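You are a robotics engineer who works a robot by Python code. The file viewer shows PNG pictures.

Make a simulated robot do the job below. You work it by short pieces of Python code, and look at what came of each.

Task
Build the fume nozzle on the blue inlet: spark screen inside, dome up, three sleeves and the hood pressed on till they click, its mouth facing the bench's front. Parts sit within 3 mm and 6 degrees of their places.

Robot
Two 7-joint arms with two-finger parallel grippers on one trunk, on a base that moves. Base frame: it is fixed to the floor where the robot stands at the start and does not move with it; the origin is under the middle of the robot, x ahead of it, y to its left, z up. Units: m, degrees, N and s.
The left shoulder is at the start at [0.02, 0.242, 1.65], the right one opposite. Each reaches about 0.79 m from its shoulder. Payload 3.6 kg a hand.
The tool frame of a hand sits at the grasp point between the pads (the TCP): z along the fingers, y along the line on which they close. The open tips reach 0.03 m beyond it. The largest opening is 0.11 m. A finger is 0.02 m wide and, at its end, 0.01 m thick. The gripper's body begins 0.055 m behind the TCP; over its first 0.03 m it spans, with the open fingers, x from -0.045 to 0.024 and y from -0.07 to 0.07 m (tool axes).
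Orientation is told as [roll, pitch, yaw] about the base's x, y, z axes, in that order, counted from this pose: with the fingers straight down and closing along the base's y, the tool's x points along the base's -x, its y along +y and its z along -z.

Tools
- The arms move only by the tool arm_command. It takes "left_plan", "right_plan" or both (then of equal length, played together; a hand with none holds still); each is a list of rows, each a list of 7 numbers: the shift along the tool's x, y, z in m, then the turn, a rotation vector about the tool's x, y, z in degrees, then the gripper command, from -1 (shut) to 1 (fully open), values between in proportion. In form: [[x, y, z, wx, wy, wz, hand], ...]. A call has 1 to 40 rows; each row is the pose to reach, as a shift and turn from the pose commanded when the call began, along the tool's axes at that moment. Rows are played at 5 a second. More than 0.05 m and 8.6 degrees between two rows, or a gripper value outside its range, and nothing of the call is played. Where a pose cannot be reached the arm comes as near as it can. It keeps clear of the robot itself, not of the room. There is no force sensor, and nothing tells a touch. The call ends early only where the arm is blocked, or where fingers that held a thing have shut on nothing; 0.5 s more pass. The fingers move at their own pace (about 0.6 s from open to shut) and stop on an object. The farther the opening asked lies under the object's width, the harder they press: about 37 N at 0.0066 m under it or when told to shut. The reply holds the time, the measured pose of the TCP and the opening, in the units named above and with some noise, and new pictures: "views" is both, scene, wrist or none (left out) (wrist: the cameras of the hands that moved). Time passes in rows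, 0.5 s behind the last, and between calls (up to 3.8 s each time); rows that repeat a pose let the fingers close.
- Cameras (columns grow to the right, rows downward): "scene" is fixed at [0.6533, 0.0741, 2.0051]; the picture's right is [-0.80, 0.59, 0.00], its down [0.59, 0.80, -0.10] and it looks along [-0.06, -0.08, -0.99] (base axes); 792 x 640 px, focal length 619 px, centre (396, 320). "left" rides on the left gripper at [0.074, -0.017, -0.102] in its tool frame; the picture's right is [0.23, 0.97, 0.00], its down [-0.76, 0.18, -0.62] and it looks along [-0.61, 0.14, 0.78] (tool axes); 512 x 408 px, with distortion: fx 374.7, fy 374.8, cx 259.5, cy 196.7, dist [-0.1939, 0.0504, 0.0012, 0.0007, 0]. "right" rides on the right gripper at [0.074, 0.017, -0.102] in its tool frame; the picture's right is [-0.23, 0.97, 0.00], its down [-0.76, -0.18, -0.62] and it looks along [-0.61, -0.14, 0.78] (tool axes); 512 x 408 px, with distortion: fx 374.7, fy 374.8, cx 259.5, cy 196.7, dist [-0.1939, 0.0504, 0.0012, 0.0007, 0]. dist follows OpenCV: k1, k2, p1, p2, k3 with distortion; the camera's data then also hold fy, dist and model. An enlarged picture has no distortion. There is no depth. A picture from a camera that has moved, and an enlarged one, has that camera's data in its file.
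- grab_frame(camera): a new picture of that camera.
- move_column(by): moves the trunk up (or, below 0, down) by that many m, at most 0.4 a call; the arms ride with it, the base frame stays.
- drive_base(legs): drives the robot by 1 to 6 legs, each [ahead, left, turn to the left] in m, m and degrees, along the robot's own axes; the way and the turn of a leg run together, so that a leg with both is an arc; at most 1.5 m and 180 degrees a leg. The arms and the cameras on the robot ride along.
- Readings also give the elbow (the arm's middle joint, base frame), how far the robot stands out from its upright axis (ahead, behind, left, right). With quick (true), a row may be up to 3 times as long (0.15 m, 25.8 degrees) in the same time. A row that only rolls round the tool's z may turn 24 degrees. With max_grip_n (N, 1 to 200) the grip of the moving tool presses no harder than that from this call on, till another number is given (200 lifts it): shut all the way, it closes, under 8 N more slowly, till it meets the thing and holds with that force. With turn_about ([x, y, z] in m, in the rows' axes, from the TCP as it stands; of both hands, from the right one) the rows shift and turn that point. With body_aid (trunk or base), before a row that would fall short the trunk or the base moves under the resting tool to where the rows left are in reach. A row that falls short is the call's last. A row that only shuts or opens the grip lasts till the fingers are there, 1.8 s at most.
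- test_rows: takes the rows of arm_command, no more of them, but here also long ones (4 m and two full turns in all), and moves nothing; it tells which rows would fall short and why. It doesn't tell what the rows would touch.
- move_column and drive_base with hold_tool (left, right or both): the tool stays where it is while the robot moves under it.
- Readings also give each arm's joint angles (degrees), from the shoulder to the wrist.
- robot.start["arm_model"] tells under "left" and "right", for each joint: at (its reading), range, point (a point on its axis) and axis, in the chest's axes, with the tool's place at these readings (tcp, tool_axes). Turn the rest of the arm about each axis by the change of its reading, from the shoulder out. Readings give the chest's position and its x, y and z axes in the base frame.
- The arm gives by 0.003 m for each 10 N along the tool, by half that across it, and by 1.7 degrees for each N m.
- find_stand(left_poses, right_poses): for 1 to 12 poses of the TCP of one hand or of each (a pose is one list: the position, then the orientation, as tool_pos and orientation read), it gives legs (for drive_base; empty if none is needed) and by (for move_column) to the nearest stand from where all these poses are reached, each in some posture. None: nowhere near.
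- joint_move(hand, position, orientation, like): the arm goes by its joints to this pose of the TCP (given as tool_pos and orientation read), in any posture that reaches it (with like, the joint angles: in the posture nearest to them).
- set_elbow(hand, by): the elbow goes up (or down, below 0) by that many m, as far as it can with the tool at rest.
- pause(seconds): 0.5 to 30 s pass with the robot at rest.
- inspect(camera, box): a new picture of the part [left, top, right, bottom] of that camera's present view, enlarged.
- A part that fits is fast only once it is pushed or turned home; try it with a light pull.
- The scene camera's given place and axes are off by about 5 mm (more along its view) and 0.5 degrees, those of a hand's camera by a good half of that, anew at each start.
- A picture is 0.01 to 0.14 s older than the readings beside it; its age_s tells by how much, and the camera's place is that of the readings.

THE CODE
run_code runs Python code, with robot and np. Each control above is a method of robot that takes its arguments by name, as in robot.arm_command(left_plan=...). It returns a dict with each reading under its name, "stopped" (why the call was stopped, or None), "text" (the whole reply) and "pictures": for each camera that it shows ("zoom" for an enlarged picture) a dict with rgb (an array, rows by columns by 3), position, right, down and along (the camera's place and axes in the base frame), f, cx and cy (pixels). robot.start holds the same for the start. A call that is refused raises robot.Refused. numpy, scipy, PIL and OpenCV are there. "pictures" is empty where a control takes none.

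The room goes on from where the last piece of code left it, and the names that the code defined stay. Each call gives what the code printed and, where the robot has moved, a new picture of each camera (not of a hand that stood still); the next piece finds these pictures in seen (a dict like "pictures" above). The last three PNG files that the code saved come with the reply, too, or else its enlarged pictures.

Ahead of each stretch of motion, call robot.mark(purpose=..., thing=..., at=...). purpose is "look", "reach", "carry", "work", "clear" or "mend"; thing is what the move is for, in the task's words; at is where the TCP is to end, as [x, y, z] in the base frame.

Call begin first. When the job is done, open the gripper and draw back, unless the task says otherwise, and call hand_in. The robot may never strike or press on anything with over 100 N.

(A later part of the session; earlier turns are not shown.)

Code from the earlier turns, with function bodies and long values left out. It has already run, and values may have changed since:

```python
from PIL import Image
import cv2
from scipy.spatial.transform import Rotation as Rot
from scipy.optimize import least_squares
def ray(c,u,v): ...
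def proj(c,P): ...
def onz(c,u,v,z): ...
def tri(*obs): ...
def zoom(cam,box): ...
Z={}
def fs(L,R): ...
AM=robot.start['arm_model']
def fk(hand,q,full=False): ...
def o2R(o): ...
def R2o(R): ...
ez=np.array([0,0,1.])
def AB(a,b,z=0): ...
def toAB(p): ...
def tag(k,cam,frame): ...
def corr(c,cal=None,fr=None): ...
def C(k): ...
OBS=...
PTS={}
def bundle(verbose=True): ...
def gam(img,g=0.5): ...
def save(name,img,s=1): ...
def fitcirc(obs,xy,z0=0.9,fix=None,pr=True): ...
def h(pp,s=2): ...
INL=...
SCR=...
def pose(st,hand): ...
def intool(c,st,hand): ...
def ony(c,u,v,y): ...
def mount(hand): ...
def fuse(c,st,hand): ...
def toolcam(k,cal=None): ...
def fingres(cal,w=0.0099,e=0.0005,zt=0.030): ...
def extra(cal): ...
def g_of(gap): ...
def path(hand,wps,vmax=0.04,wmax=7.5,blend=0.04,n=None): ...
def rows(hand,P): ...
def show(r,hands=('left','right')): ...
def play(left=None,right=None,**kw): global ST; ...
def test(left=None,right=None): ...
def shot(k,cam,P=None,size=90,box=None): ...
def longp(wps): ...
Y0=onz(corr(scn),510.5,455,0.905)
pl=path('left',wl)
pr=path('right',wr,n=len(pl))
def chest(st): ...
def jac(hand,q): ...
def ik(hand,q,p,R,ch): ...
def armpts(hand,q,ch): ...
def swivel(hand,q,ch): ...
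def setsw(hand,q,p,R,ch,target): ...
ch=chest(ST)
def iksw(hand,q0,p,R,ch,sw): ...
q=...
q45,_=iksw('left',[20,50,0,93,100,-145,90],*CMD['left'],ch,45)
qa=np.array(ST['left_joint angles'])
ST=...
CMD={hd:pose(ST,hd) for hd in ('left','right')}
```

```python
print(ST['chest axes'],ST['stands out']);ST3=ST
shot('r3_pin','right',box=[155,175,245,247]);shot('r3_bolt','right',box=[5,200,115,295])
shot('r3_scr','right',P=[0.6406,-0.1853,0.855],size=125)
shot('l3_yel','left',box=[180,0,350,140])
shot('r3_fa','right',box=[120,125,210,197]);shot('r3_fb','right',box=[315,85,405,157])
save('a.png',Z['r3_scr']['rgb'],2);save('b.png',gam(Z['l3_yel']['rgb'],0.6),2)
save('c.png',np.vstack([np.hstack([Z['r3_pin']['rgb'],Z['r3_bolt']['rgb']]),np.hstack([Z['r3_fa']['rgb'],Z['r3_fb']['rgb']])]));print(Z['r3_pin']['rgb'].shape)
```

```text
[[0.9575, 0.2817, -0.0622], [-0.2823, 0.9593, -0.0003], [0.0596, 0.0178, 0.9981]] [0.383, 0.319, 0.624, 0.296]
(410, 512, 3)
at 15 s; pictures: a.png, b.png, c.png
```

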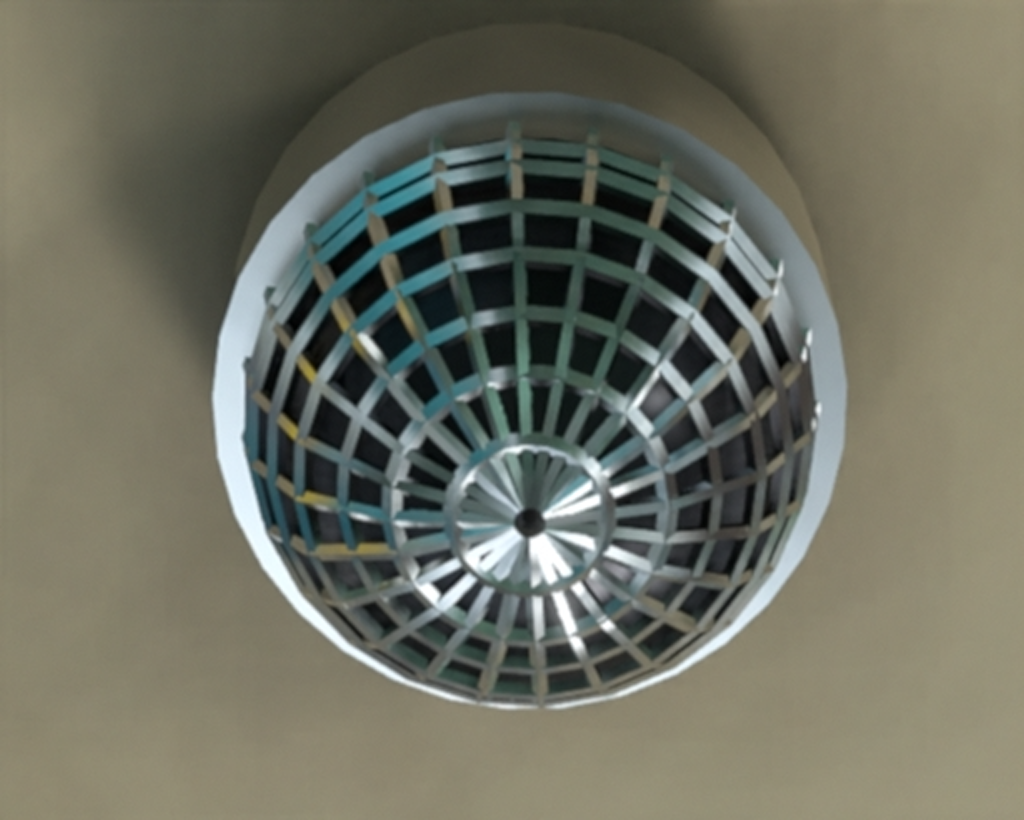

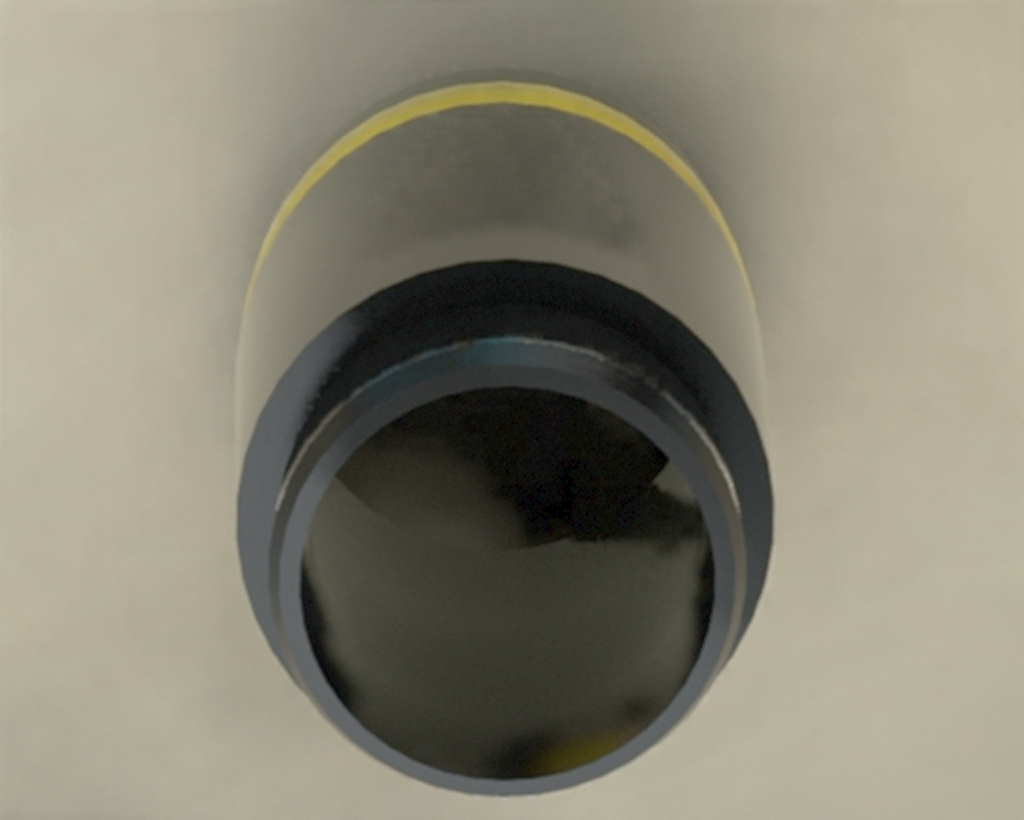

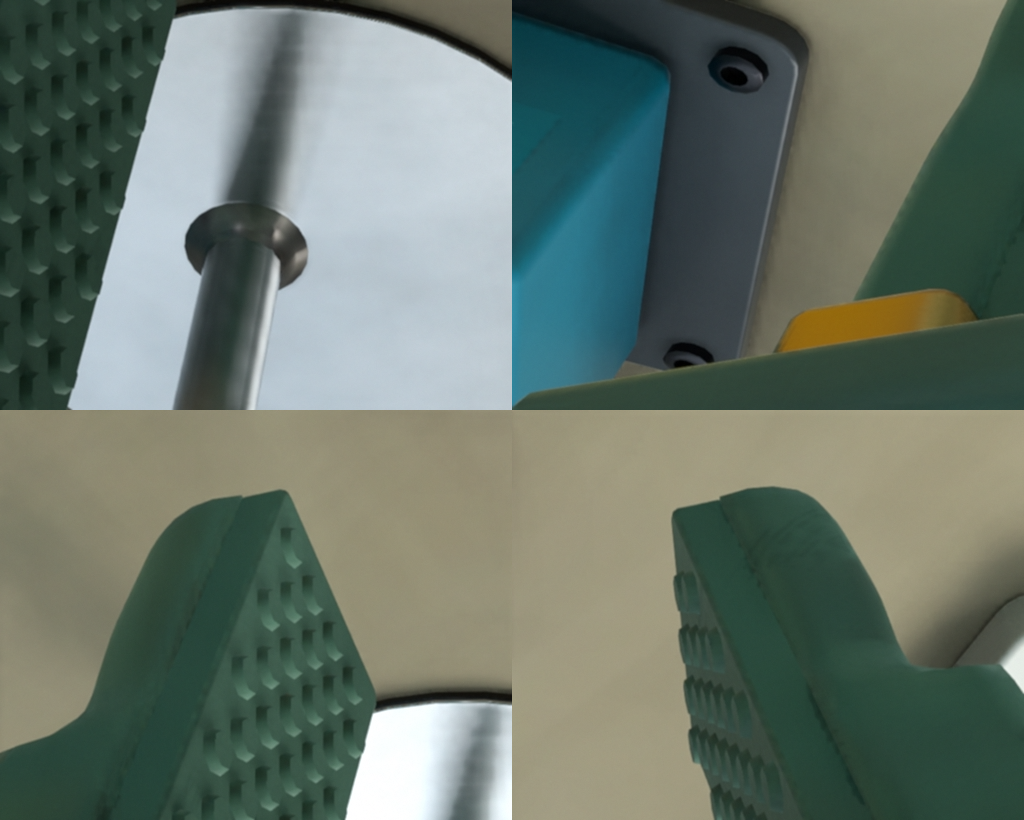

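```python
OBS['apex'].append(('r3_scr',*h([(530,522)])[0]));OBS['pin1'].append(('r3_pin',246,249));OBS['ib2'].append(('r3_bolt',736-512,74))
bundle()
SCR['top'].append(('r3_scr',h([(213,400),(300,190),(530,92),(760,185),(847,390),(770,605),(530,710),(300,612)])))
SCR['bot'].append(('r3_scr',h([(530,23),(400,53),(300,130),(660,55),(780,155),(250,220)])))
SC=fitcirc(SCR,[0.643,-0.185],0.85)
print(ony(toolcam('r3_fa'),288,490-410,-0.035),ony(toolcam('r3_fa'),377,700-410,-0.035),ony(toolcam('r3_fb'),672-512,510-410,0.035))
print(onz(C('r3_scr'),*h([(530,522)])[0],PTS['apex'][2]))
IN=fitcirc(INL,[0.905,-0.239])
```

```text
cost 14.6
scene [  1.3  -2.  -16.2] [ 0.39 -0.2   0.58] sd [3.2 4.3 1.9] [0.21 0.16 0.09]
left [-1.7  0.3 -3.2] [-0.09  0.42  0.14] sd [0.3 0.5 1.1] [0.11 0.1  0.06]
right [-0.1  0.2  0.3] [ 0.11  0.   -0.03] sd [0.3 0.5 1. ] [0.09 0.09 0.05]
lb1 [0.5727 0.0463 0.852 ] [0.6 0.6 1.5] [0.5, 0.3, 0.3]
lb2 [0.5193 0.1607 0.8519] [0.7 0.7 1.6] [0.7, 0.3, 0.3]
lb3 [0.6063 0.2014 0.8525] [0.8 0.8 1.9] [0.1, 0.1]
lb4 [0.6596 0.0868 0.8526] [0.7 0.8 1.8] [0.8, 0.4]
apex [ 0.6399 -0.185   0.8714] [0.5 0.5 1.3] [1.2, 0.6, 0.2, 0.3]
ib1 [ 0.8819 -0.314   0.8465] [0.8 0.6 1.7] [0.7, 0.6, 0.2, 0.2, 0.6]
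ib2 [ 0.8311 -0.2051  0.8475] [0.6 0.6 1.3] [0.6, 0.1, 0.4, 0.8, 0.4]
ib3 [ 0.9216 -0.1625  0.8473] [0.9 0.7 2. ] [0.4, 0.1, 0.2]
pin2 [ 0.8749 -0.0154  0.8409] [0.9 0.8 2.2] [0.6, 0.5]
pin2t [0.863  0.0331 0.9287] [0.8 0.8 1.7] [0.1, 0.1]
pin1 [ 0.7445 -0.1286  0.8406] [0.6 0.6 1.4] [0.5, 0.9, 0.6, 0.4]
pin1t [ 0.7609 -0.1759  0.9284] [0.7 0.6 1.9] [0.4, 0.3]
xy [ 0.6399 -0.1849] rms mm 0.22 {'top': (0.8551, 'dia', 43.6), 'bot': (0.8379, 'dia', 43.8)}
[ 0.0098 -0.035   0.0297] [-0.0094 -0.035   0.0293] [0.0106 0.035  0.0286]
[ 0.6399 -0.185   0.8714]
xy [ 0.9022 -0.2383] rms mm 0.32 {'rim_in': (0.9268, 'dia', 45.4), 'ledge_in': (0.9191, 'dia', 31.9), 'flange_top': (0.9137, 'dia', 67.2), 'flange_bot': (0.9025, 'dia', 68.4)}
at 15 s; pictures: none, as the robot has not moved
```

```python
def toolfrom(k):
    c=C(k);t=toolcam(k);A=np.array([c['right'],c['down'],c['along']]).T;B=np.array([t['right'],t['down'],t['along']]).T
    R=A@B.T;return c['position']-R@t['position'],R
CMD['right']=toolfrom('r3_scr');CMD['left']=toolfrom('l3_yel');print(CMD['right'][0],R2o(CMD['right'][1]))
G=[0.6399,-0.185,0.8775]
robot.mark(purpose='reach',thing='spark screen',at=G)
r=play(right=path('right',[(G,[0,0,65],g_of(0.058))],vmax=0.025))
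shot('r4_scr','right',P=[0.6399,-0.185,0.858],size=220)
print(proj(C('r4_scr'),PTS['apex']),toolfrom('r4_scr')[0])
def circ(xy,z,d,n=48):
    t=np.linspace(0,2*np.pi,n,endpoint=False);return np.c_[xy[0]+d/2*np.cos(t),xy[1]+d/2*np.sin(t),np.full(n,z)]
def overlay(name,k,items,s=2,g=1.0,c=None):
    img=cv2.resize(gam(Z[k]['rgb'],g),None,fx=s,fy=s,interpolation=cv2.INTER_CUBIC);c=C(k) if c is None else c
    cols=[(255,0,0),(0,255,0),(255,0,255),(255,255,0),(0,255,255),(255,128,0)]
    for i,P in enumerate(items):
        for u,v in proj(c,P): cv2.circle(img,(int(round((u+.5)*s-.5)),int(round((v+.5)*s-.5))),1,cols[i%6],-1)
    Image.fromarray(img).save(name)
overlay('a.png','r4_scr',[circ(SC['xy'],0.8551,0.0436),circ(SC['xy'],0.838,0.0436),PTS['apex']])
```

```text
[ 0.6399 -0.1862  0.9454] [-0.2174  0.0608 64.8334]
t 16.9 stopped None chest [0.4333, -0.3309, 1.3066]
right [0.6408, -0.1866, 0.8784] [0.2, -0.1, 65.3] gap 0.059 q [55.7, -1.4, -99.3, 92.8, 83.6, -102.6, 82.1] elbow [0.7399, -0.454, 1.1105] | cmd [ 0.6399 -0.185   0.8775] [ 0.  0. 65.]
[[261.4995 258.066 ]] [ 0.6404 -0.1861  0.8788]
at 17 s; pictures: scene, right, a.png
```

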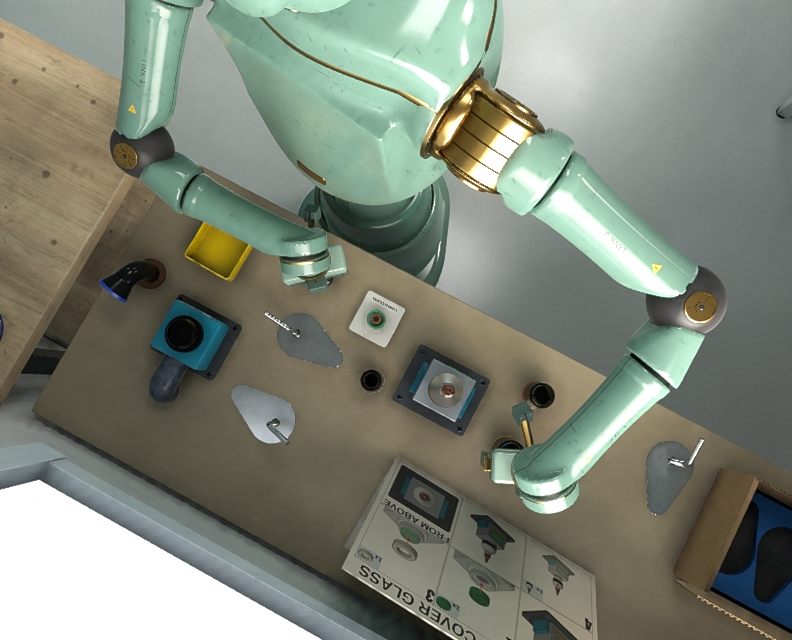

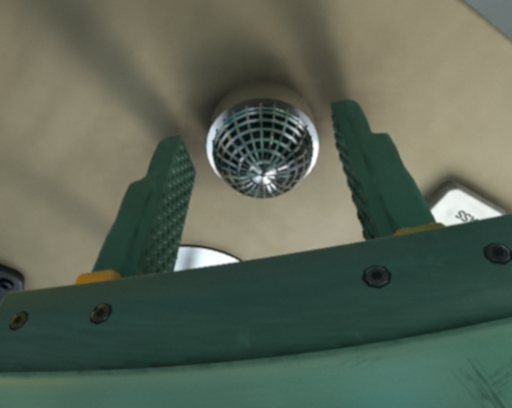

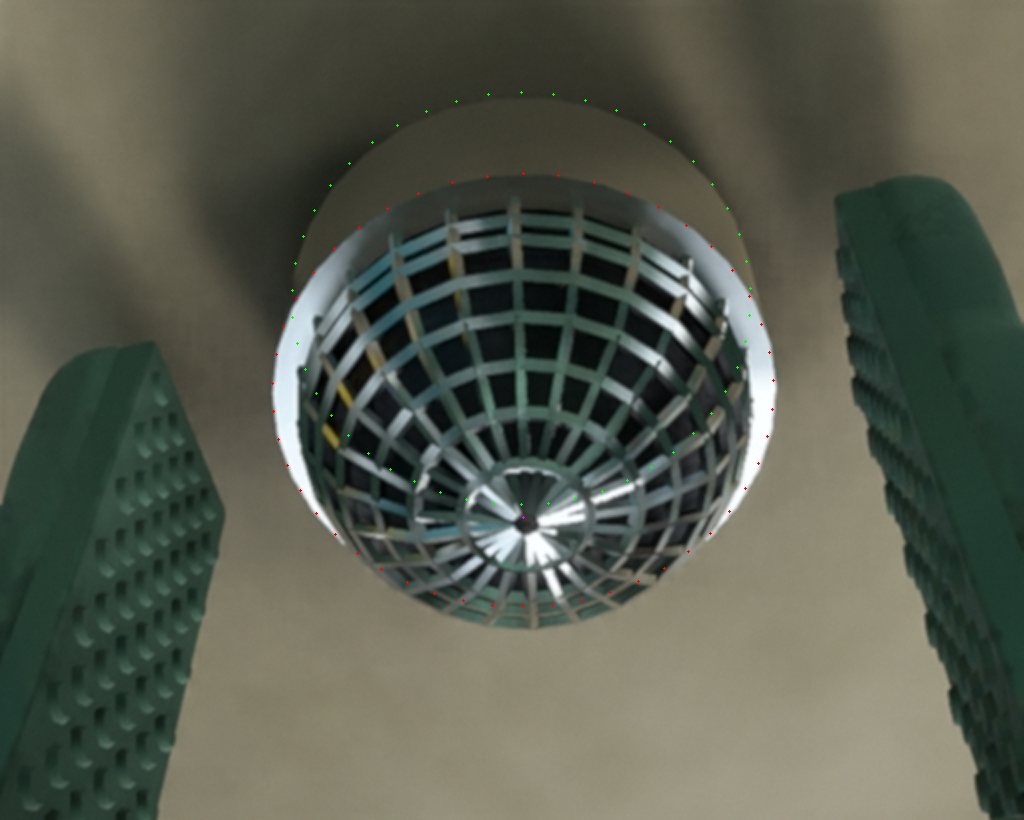

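```python
OBS['apex'].append(('r4_scr',*h([(527,522)])[0]))
CMD['right']=toolfrom('r4_scr')
Rg=o2R([0,0,65.2]);Gp=np.array([0.6399,-0.185,0.878])
r=play(right=[(Gp,Rg,g_of(0.05)),(Gp,Rg,-1.0)],max_grip_n=22)
shot('r5_scr','right',P=[0.6399,-0.185,0.858],size=220)
if 0.039<r['right_finger_gap']<0.046:
    H=[0.9022,-0.2383,0.981]
    robot.mark(purpose='carry',thing='spark screen',at=[0.9022,-0.2383,0.959])
    P=path('right',[([0.645,-0.187,1.01],[0,0,63]),([0.9022,-0.2383,1.015],[0,0,45]),(H,[0,0,45])],blend=0.06)
    test(right=P);r=play(right=P)
    shot('r6_in','right',P=[0.9022,-0.2383,0.935],size=240)
    save('a.png',Z['r5_scr']['rgb'],2)
    overlay('b.png','r6_in',[circ(IN['xy'],*(IN[n]*[1,2])) for n in ('rim_in','flange_top','flange_bot')],g=0.7)
```

```text
t 17.9 stopped None chest [0.4332, -0.331, 1.3066]
right [0.6401, -0.1845, 0.877] [0.2, 0.0, 65.3] gap 0.0421 q [55.5, -1.8, -99.3, 92.1, 83.5, -102.4, 81.8] elbow [0.739, -0.4528, 1.1079] | cmd [ 0.6399 -0.185   0.878 ] [ 0.   0.  65.2]
12 every row is in reach
t 19.5 stopped stopped in row 5 (right hand): the held thing left the tool; the commanded pose is now the measured one chest [0.4337, -0.3306, 1.3068]
right [0.6697, -0.1909, 0.9969] [0.1, -0.1, 61.3] gap 0.0135 q [70.9, 0.8, -92.6, 104.1, 104.7, -113.4, 95.6] elbow [0.7891, -0.4537, 1.1835] | cmd [ 0.6697 -0.1909  0.9969] [ 0.1 -0.1 61.3]
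t: 19.5
left_tool_pos: [0.5668, 0.2843, 0.9843]
left_orientation: [0.1, -0.1, 49.8]
left_finger_gap: 0.096
left_joint angles: [-25.9, 80.7, 13.6, 97.0, 106.0, -89.5, 64.6]
left_elbow: [0.2985, 0.2008, 1.2531]
right_tool_pos: [0.6697, -0.1909, 0.9969]
right_orientation: [0.1, -0.1, 61.3]
right_finger_gap: 0.0135
right_joint angles: [70.9, 0.8, -92.6, 104.1, 104.7, -113.4, 95.6]
right_elbow: [0.7891, -0.4537, 1.1835]
right joints allow a turn about the tool's z of: [80.0, -280.0]
trunk travel left (down, up): [-0.42, 0.343]
robot x, y, heading: [0.4092, -0.3399, 16.4]
stands out: [0.4, 0.319, 0.624, 0.297]
chest position: [0.4337, -0.3306, 1.3068]
chest axes: [[0.9575, 0.2818, -0.0617], [-0.2824, 0.9593, -0.0002], [0.0591, 0.0176, 0.9981]]
stopped in row 5 (right hand): the held thing left the tool; the commanded pose is now the measured one
at 20 s; pictures: scene, right, a.png, b.png
```

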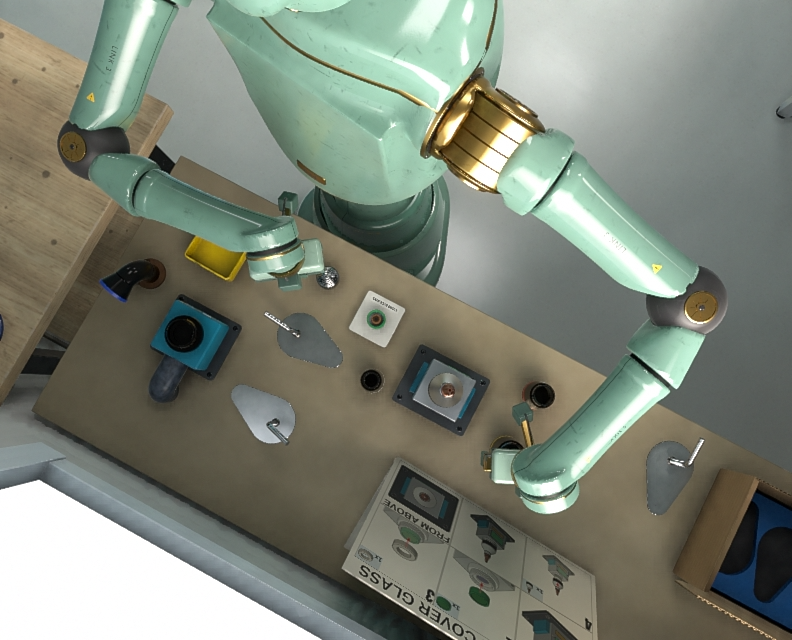

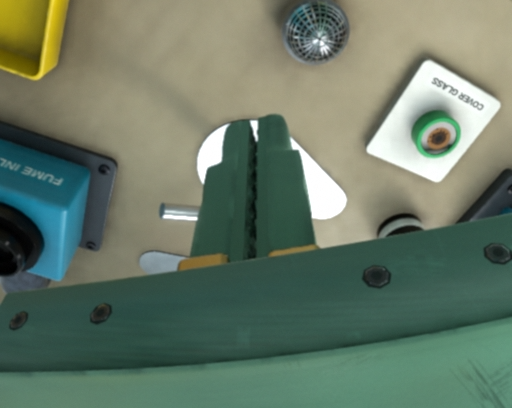

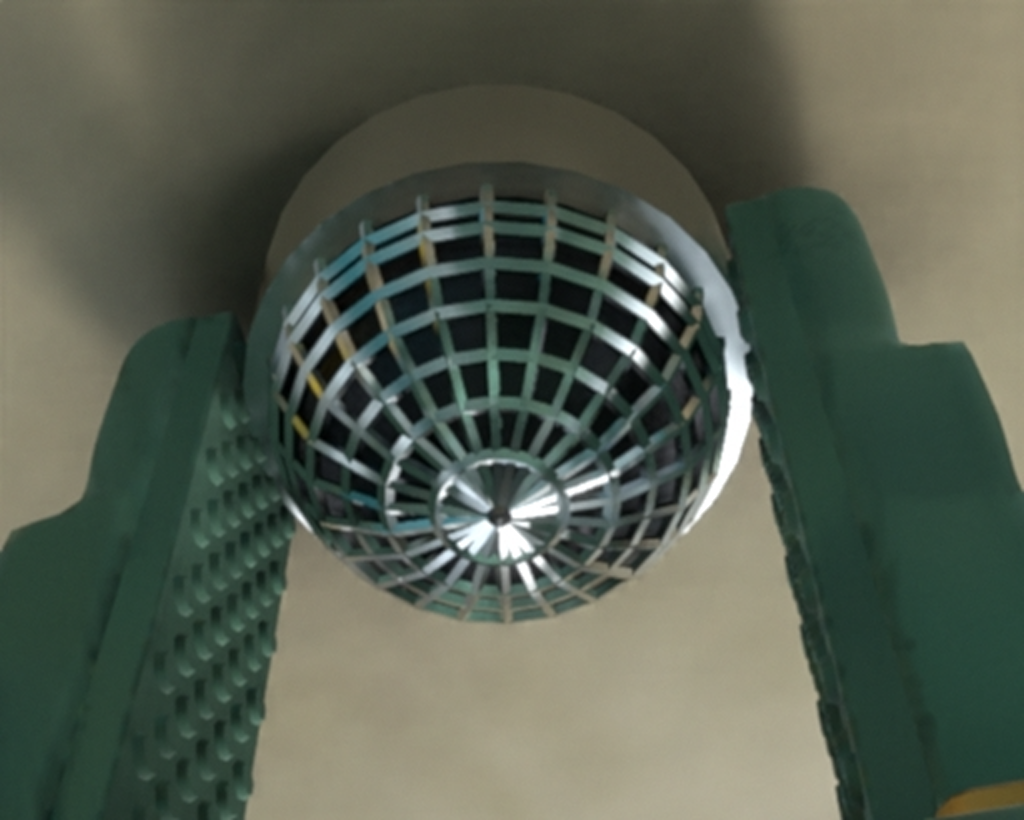

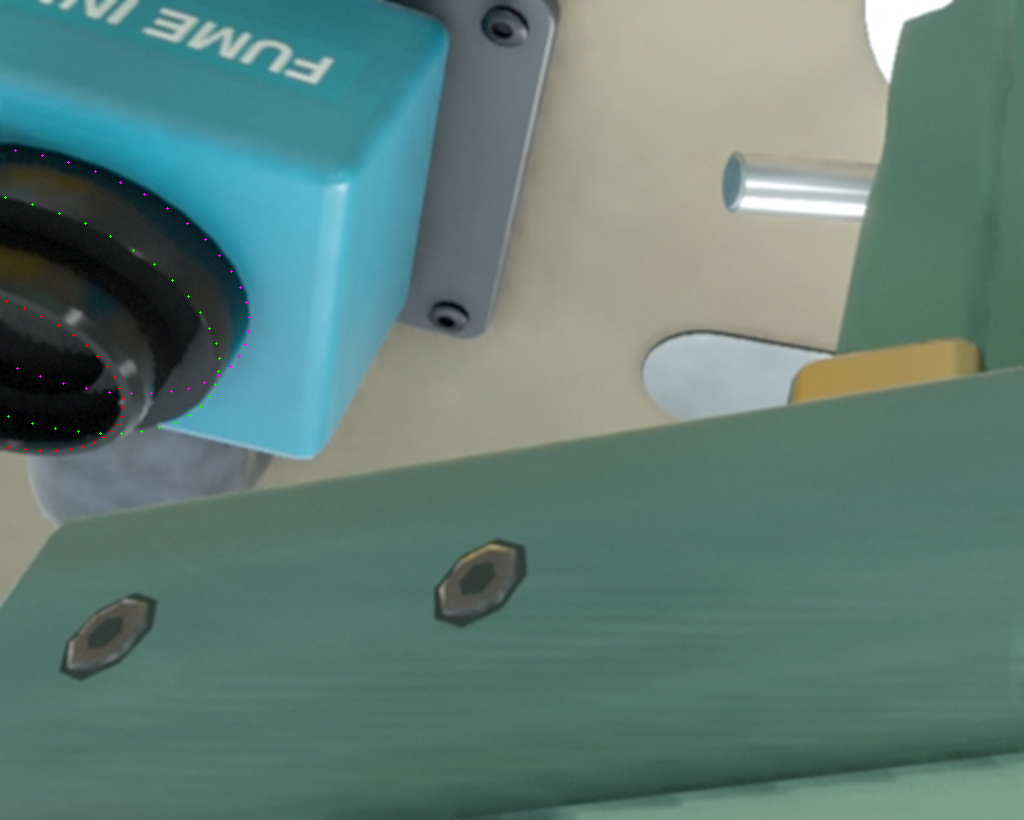

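```python
shot('r6_scr','right',box=[255,0,380,100])
print(Z['r6_scr']['position'],Z['r6_in']['position'],toolfrom('r6_scr')[0],toolfrom('r5_scr')[0])
shot('s_scr2','scene',box=[298,253,358,302])
save('a.png',Z['r6_scr']['rgb'],2);save('b.png',Z['s_scr2']['rgb'])
t=toolcam('r5_scr')
def onplane(c,u,v,ax,val):
    o,d=ray(c,u,v);return o+d*(val-o[ax])/d[ax]
pts=h([(244,370),(500,162),(752,370),(330,225),(665,218),(310,530),(690,525)])
for zz in (0.021,0.022,0.023,0.024):
    P=np.array([onplane(t,*p,2,zz) for p in pts]);s=least_squares(lambda x:np.hypot(*(P[:,:2]-x[:2]).T)-x[2],[0,0,0.02]);print(zz,s.x*[1,1,2])
```

```text
[ 0.619  -0.2465  1.0991] [ 0.619  -0.2465  1.0991] [ 0.6694 -0.1898  0.9971] [ 0.6405 -0.1849  0.8767]
0.021 [ 0.0007 -0.      0.0431]
0.022 [ 0.0001 -0.0002  0.0435]
0.023 [-0.0005 -0.0003  0.0438]
0.024 [-0.0011 -0.0004  0.0442]
at 20 s; pictures: a.png, b.png
```

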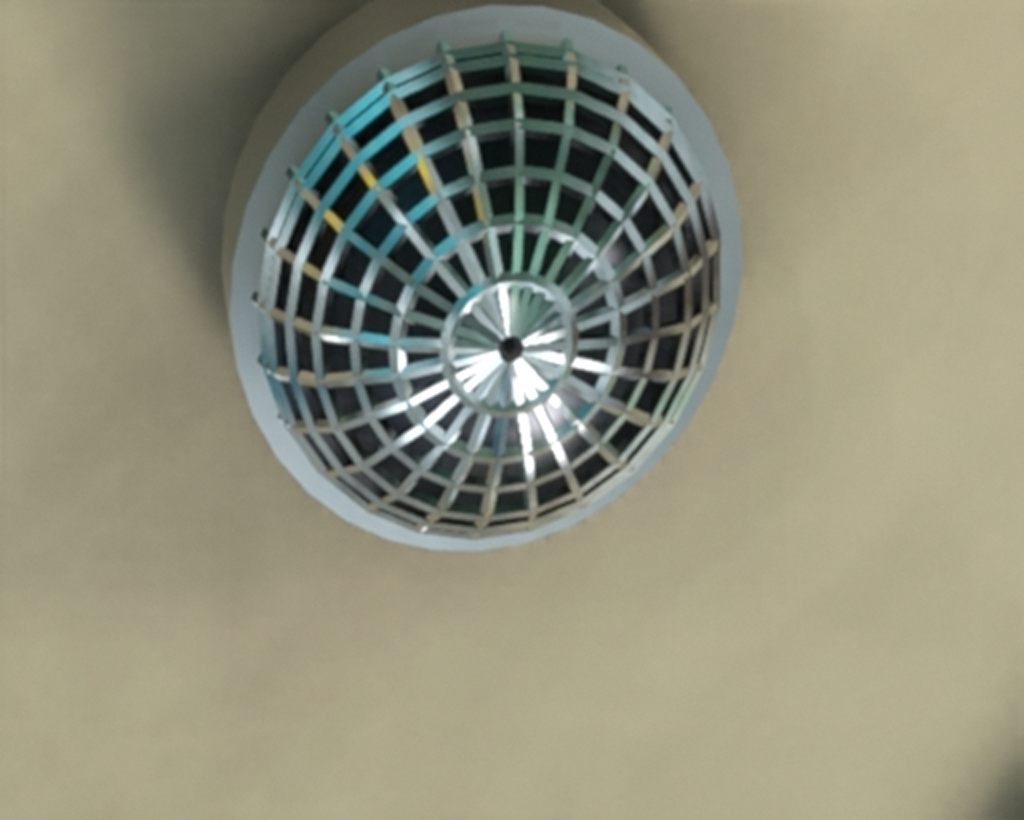

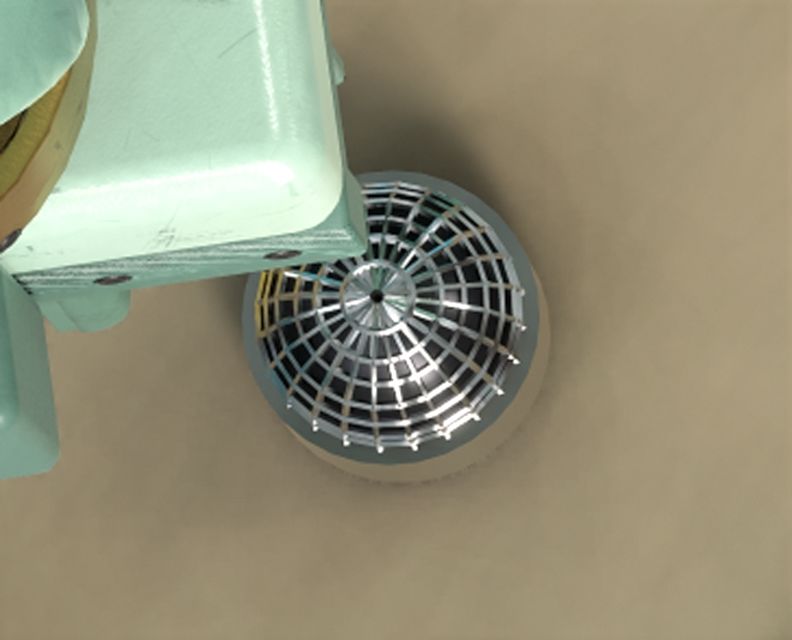

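```python
OBS['apex2']=[('r6_scr',*h([(511,348)])[0]),('s_scr2',377,296)]
OBS['ib2'].append(('r6_in',*h([(503,28)])[0]));OBS['ib3'].append(('r6_in',*h([(448,318)])[0]));OBS['pin1t'].append(('r6_in',*h([(733,182)])[0]))
bundle(False);A2=PTS['apex2'];print(A2,PTS['apex'])
A2=onz(C('r6_scr'),*h([(511,348)])[0],PTS['apex'][2]);print(A2)
CMD['right']=toolfrom('r6_scr')
Gp=np.array([A2[0],A2[1],0.8718])
robot.mark(purpose='mend',thing='spark screen',at=[float(v) for v in Gp])
r=play(right=path('right',[([A2[0],A2[1],0.945],[0,0,62],g_of(0.06)),(Gp,[0,0,62],g_of(0.06))],vmax=0.028))
shot('r7_scr','right',P=[A2[0],A2[1],0.858],size=220)
overlay('a.png','r7_scr',[circ(A2,0.8551,0.0436),circ(A2,0.838,0.0436),A2]);print(toolfrom('r7_scr')[0])
```

```text
cost 16.2
scene [  1.2  -2.4 -16.2] [ 0.39 -0.2   0.6 ] sd [3.2 4.1 1.9] [0.2  0.15 0.09]
left [-1.7  0.3 -3.3] [-0.08  0.4   0.14] sd [0.3 0.5 1. ] [0.1  0.09 0.06]
right [-0.   0.2  0.2] [ 0.1  -0.01 -0.03] sd [0.3 0.5 1. ] [0.08 0.08 0.05]
[ 0.6323 -0.1771  0.8718] [ 0.6397 -0.1851  0.8719]
[ 0.6322 -0.1771  0.8719]
t 21.9 stopped None chest [0.4338, -0.3306, 1.3068]
right [0.6324, -0.1774, 0.8708] [-0.1, 0.0, 61.8] gap 0.0608 q [54.7, -3.6, -100.0, 90.2, 82.7, -102.1, 85.6] elbow [0.7353, -0.4452, 1.1076] | cmd [ 0.6322 -0.1771  0.8718] [ 0.  0. 62.]
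[ 0.6327 -0.1774  0.8714]
at 22 s; pictures: scene, right, a.png
```

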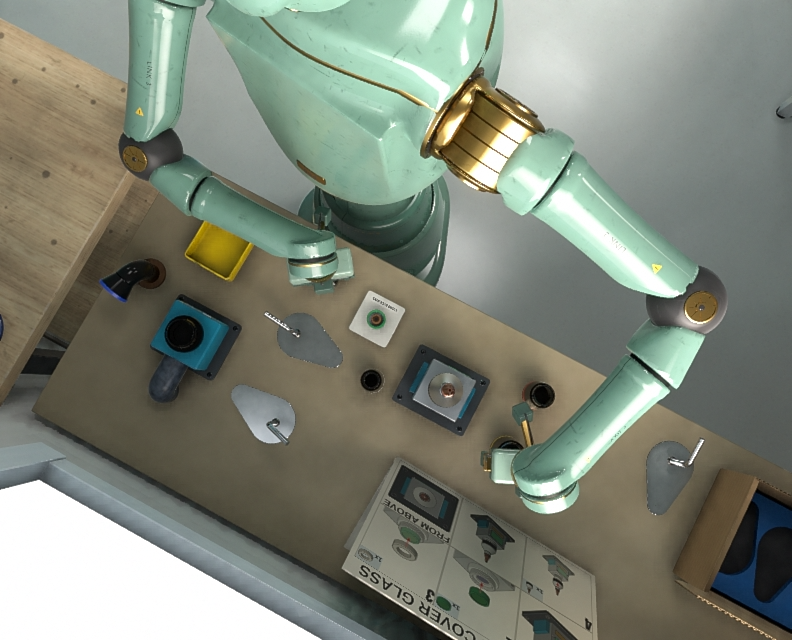

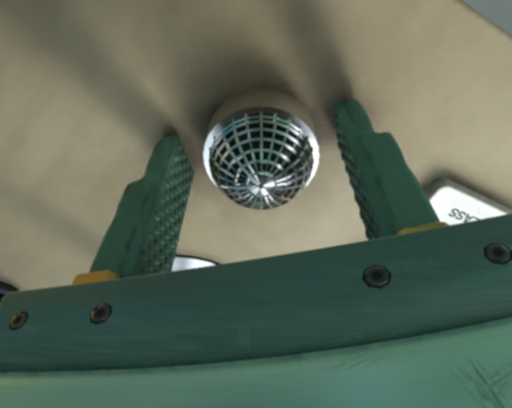

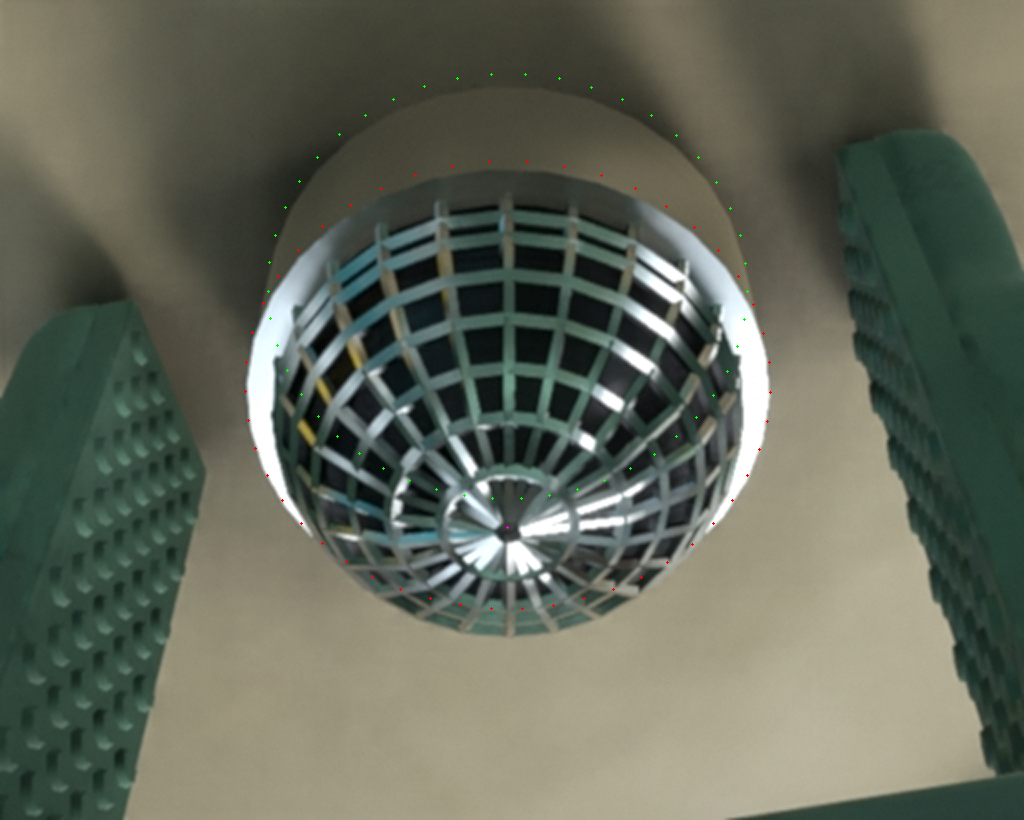

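```python
OBS['apex2'].append(('r7_scr',*h([(509,531)])[0]))
p,R=CMD['right']
r=play(right=[(p,R,-1.0)],max_grip_n=16)
BOX=[152,60,372,236]
shot('r8_scr','right',box=BOX)
r=play(right=[(p+ez*d,R,-1.0) for d in (0.003,0.009,0.015)])
shot('r9_scr','right',box=BOX)
save('a.png',Z['r8_scr']['rgb'],2);save('b.png',Z['r9_scr']['rgb'],2)
```

```text
t 23.2 stopped None chest [0.4337, -0.3306, 1.3068]
right [0.632, -0.177, 0.8713] [-0.1, 0.1, 61.8] gap 0.0424 q [54.8, -3.7, -100.0, 90.1, 82.9, -102.2, 85.6] elbow [0.7362, -0.4424, 1.1077] | cmd [ 0.6322 -0.1771  0.8718] [ 0.  0. 62.]
t 24.2 stopped None chest [0.4338, -0.3305, 1.3068]
right [0.6323, -0.1789, 0.8858] [-0.1, 0.1, 61.8] gap 0.0424 q [56.3, -3.5, -99.5, 92.2, 85.1, -103.9, 87.5] elbow [0.7367, -0.4408, 1.117] | cmd [ 0.6322 -0.1771  0.8868] [ 0.  0. 62.]
at 24 s; pictures: scene, right, a.png, b.png
```

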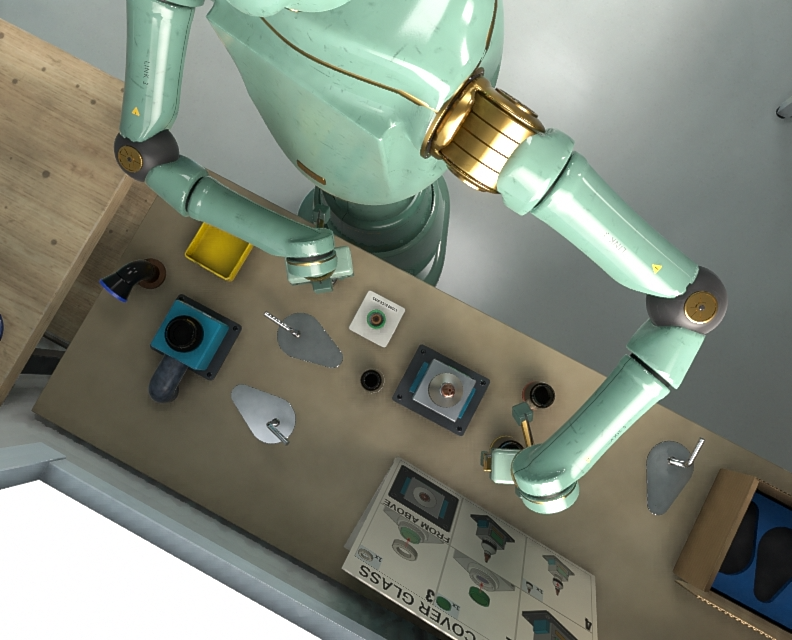

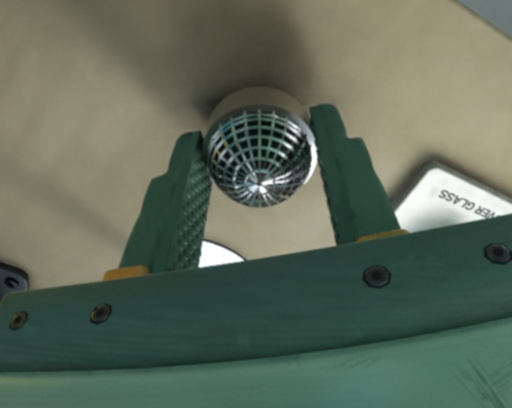

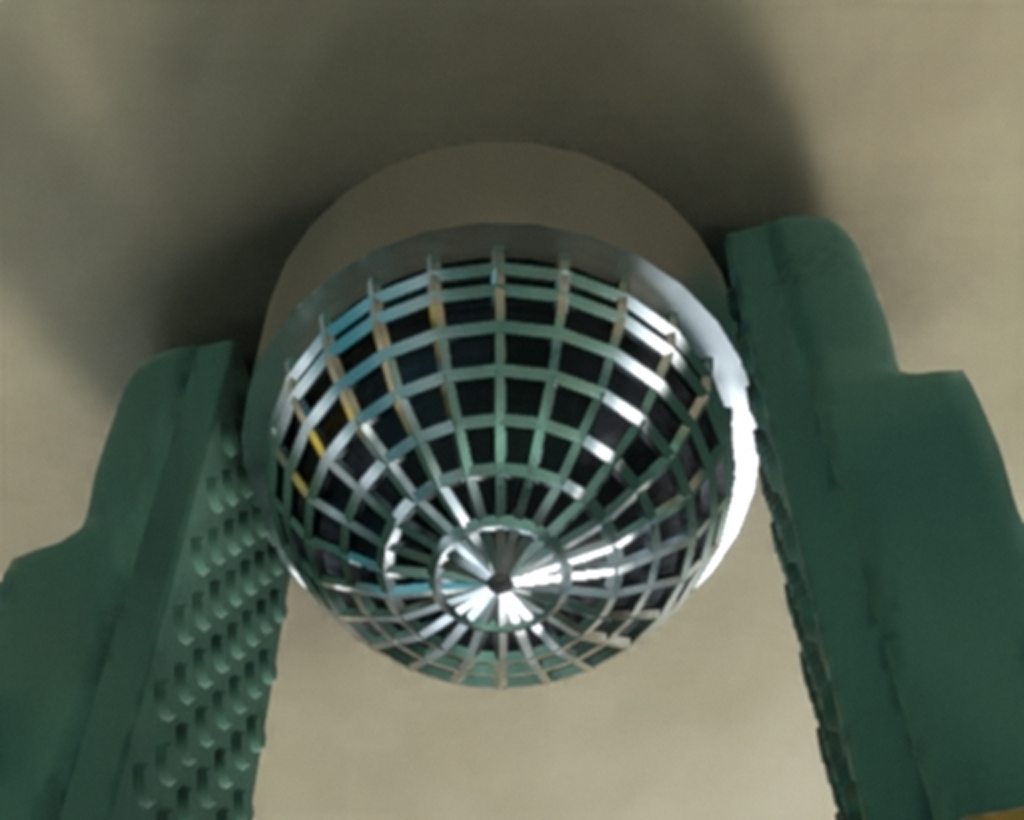

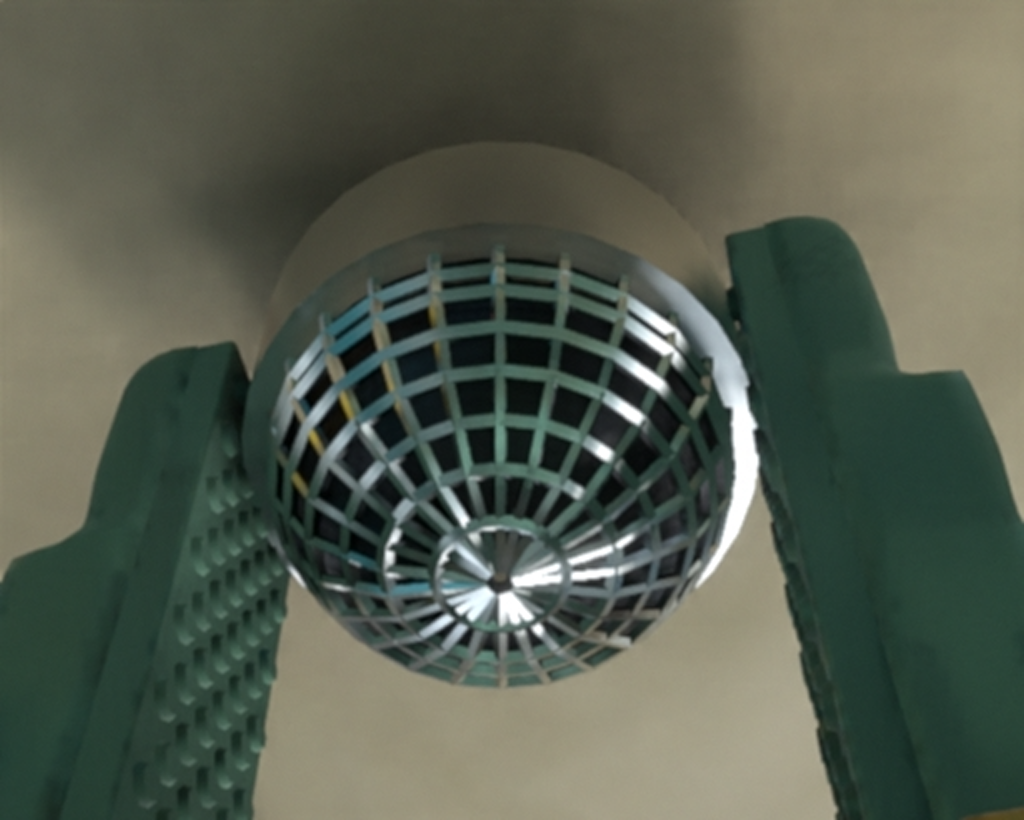

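```python
H=[0.9020,-0.2383,0.975]
robot.mark(purpose='carry',thing='spark screen',at=[0.902,-0.2383,0.958])
P=path('right',[([0.645,-0.185,0.995],[0,0,60]),([0.9020,-0.2383,1.0],[0,0,45]),(H,[0,0,45])],blend=0.06,vmax=0.025)
r=play(right=P)
shot('r10_in','right',box=[142,20,382,212])
overlay('b.png','r10_in',[circ(IN['xy'],*(IN[n]*[1,2])) for n in ('rim_in','flange_top','flange_bot')],g=0.6)
```

```text
t 28.1 stopped None chest [0.4339, -0.3305, 1.3068]
right [0.8997, -0.2398, 0.973] [-0.1, 0.0, 45.0] gap 0.0424 q [70.1, 11.9, -80.1, 73.2, 100.6, -106.4, 65.1] elbow [0.8059, -0.5133, 1.1912] | cmd [ 0.902  -0.2383  0.975 ] [ 0.  0. 45.]
at 28 s; pictures: scene, right, b.png
```

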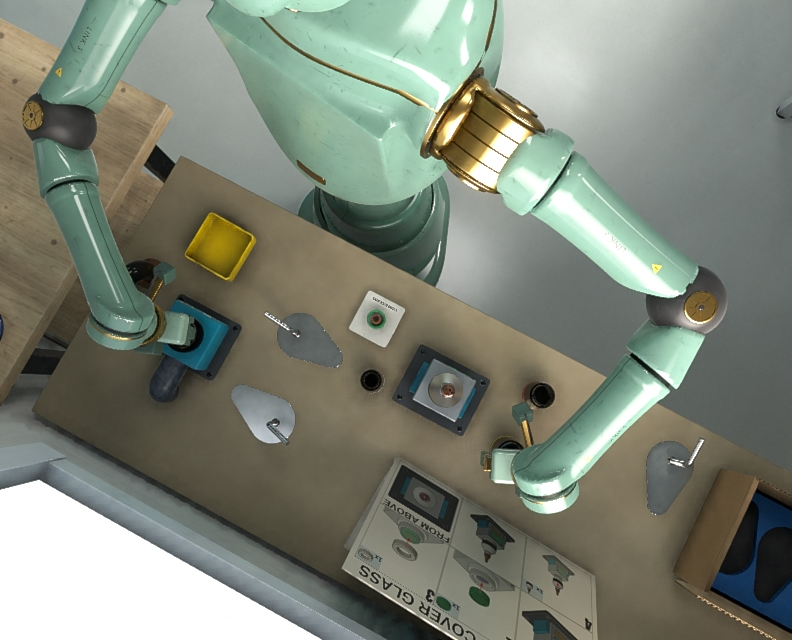

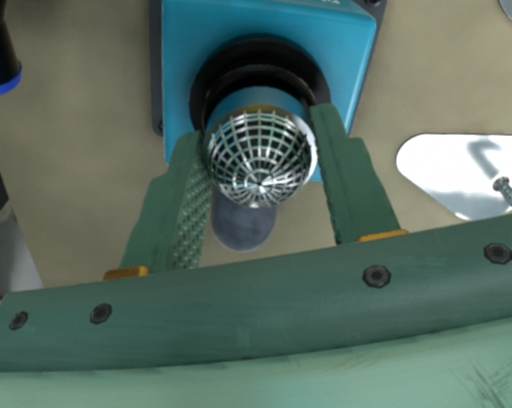

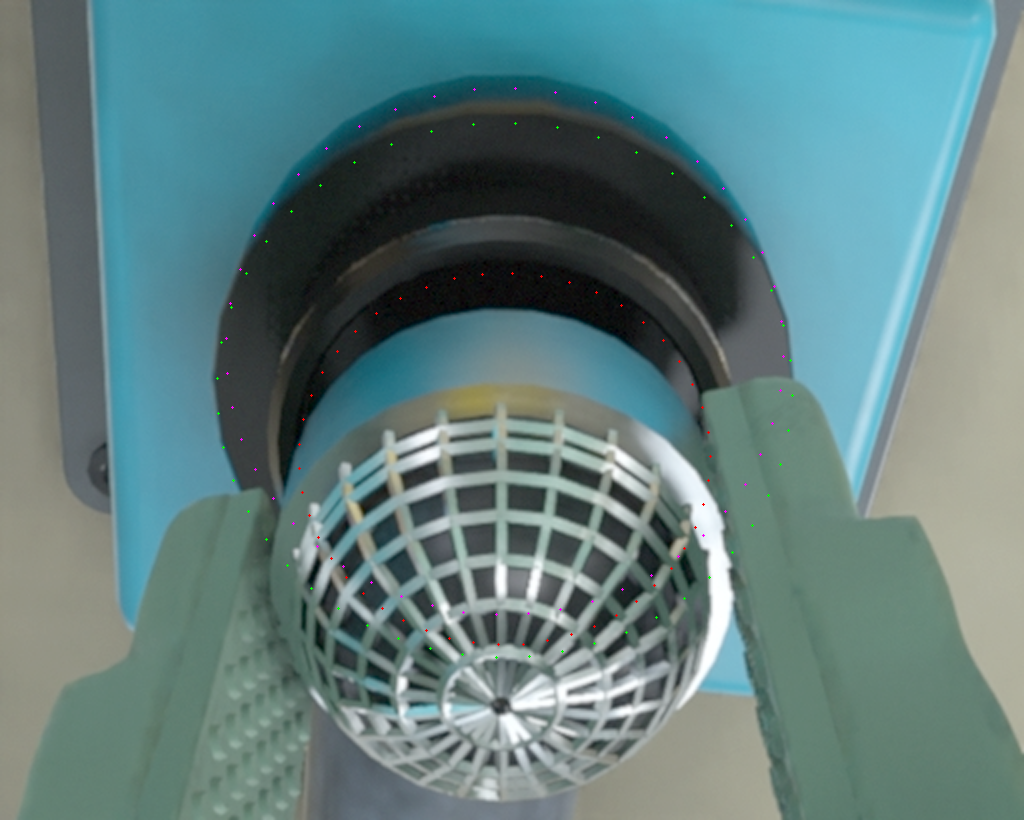

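```python
shot('r10_pin','right',box=[442,150,512,206]);shot('r10_z','right',box=[180,25,340,153])
save('a.png',gam(Z['r10_z']['rgb'],0.45),2)
save('b.png',gam(Z['r2_inlet']['rgb'][180:380,90:340],0.45),4)
save('c.png',np.hstack([Z['r10_pin']['rgb'],cv2.resize(gam(Z['r6_in']['rgb'][50:255,0:256],0.5),None,fx=2,fy=2,interpolation=cv2.INTER_CUBIC)]))
print(toolfrom('r10_in')[0])
```

```text
[ 0.9    -0.2399  0.9739]
at 28 s; pictures: a.png, b.png, c.png
```

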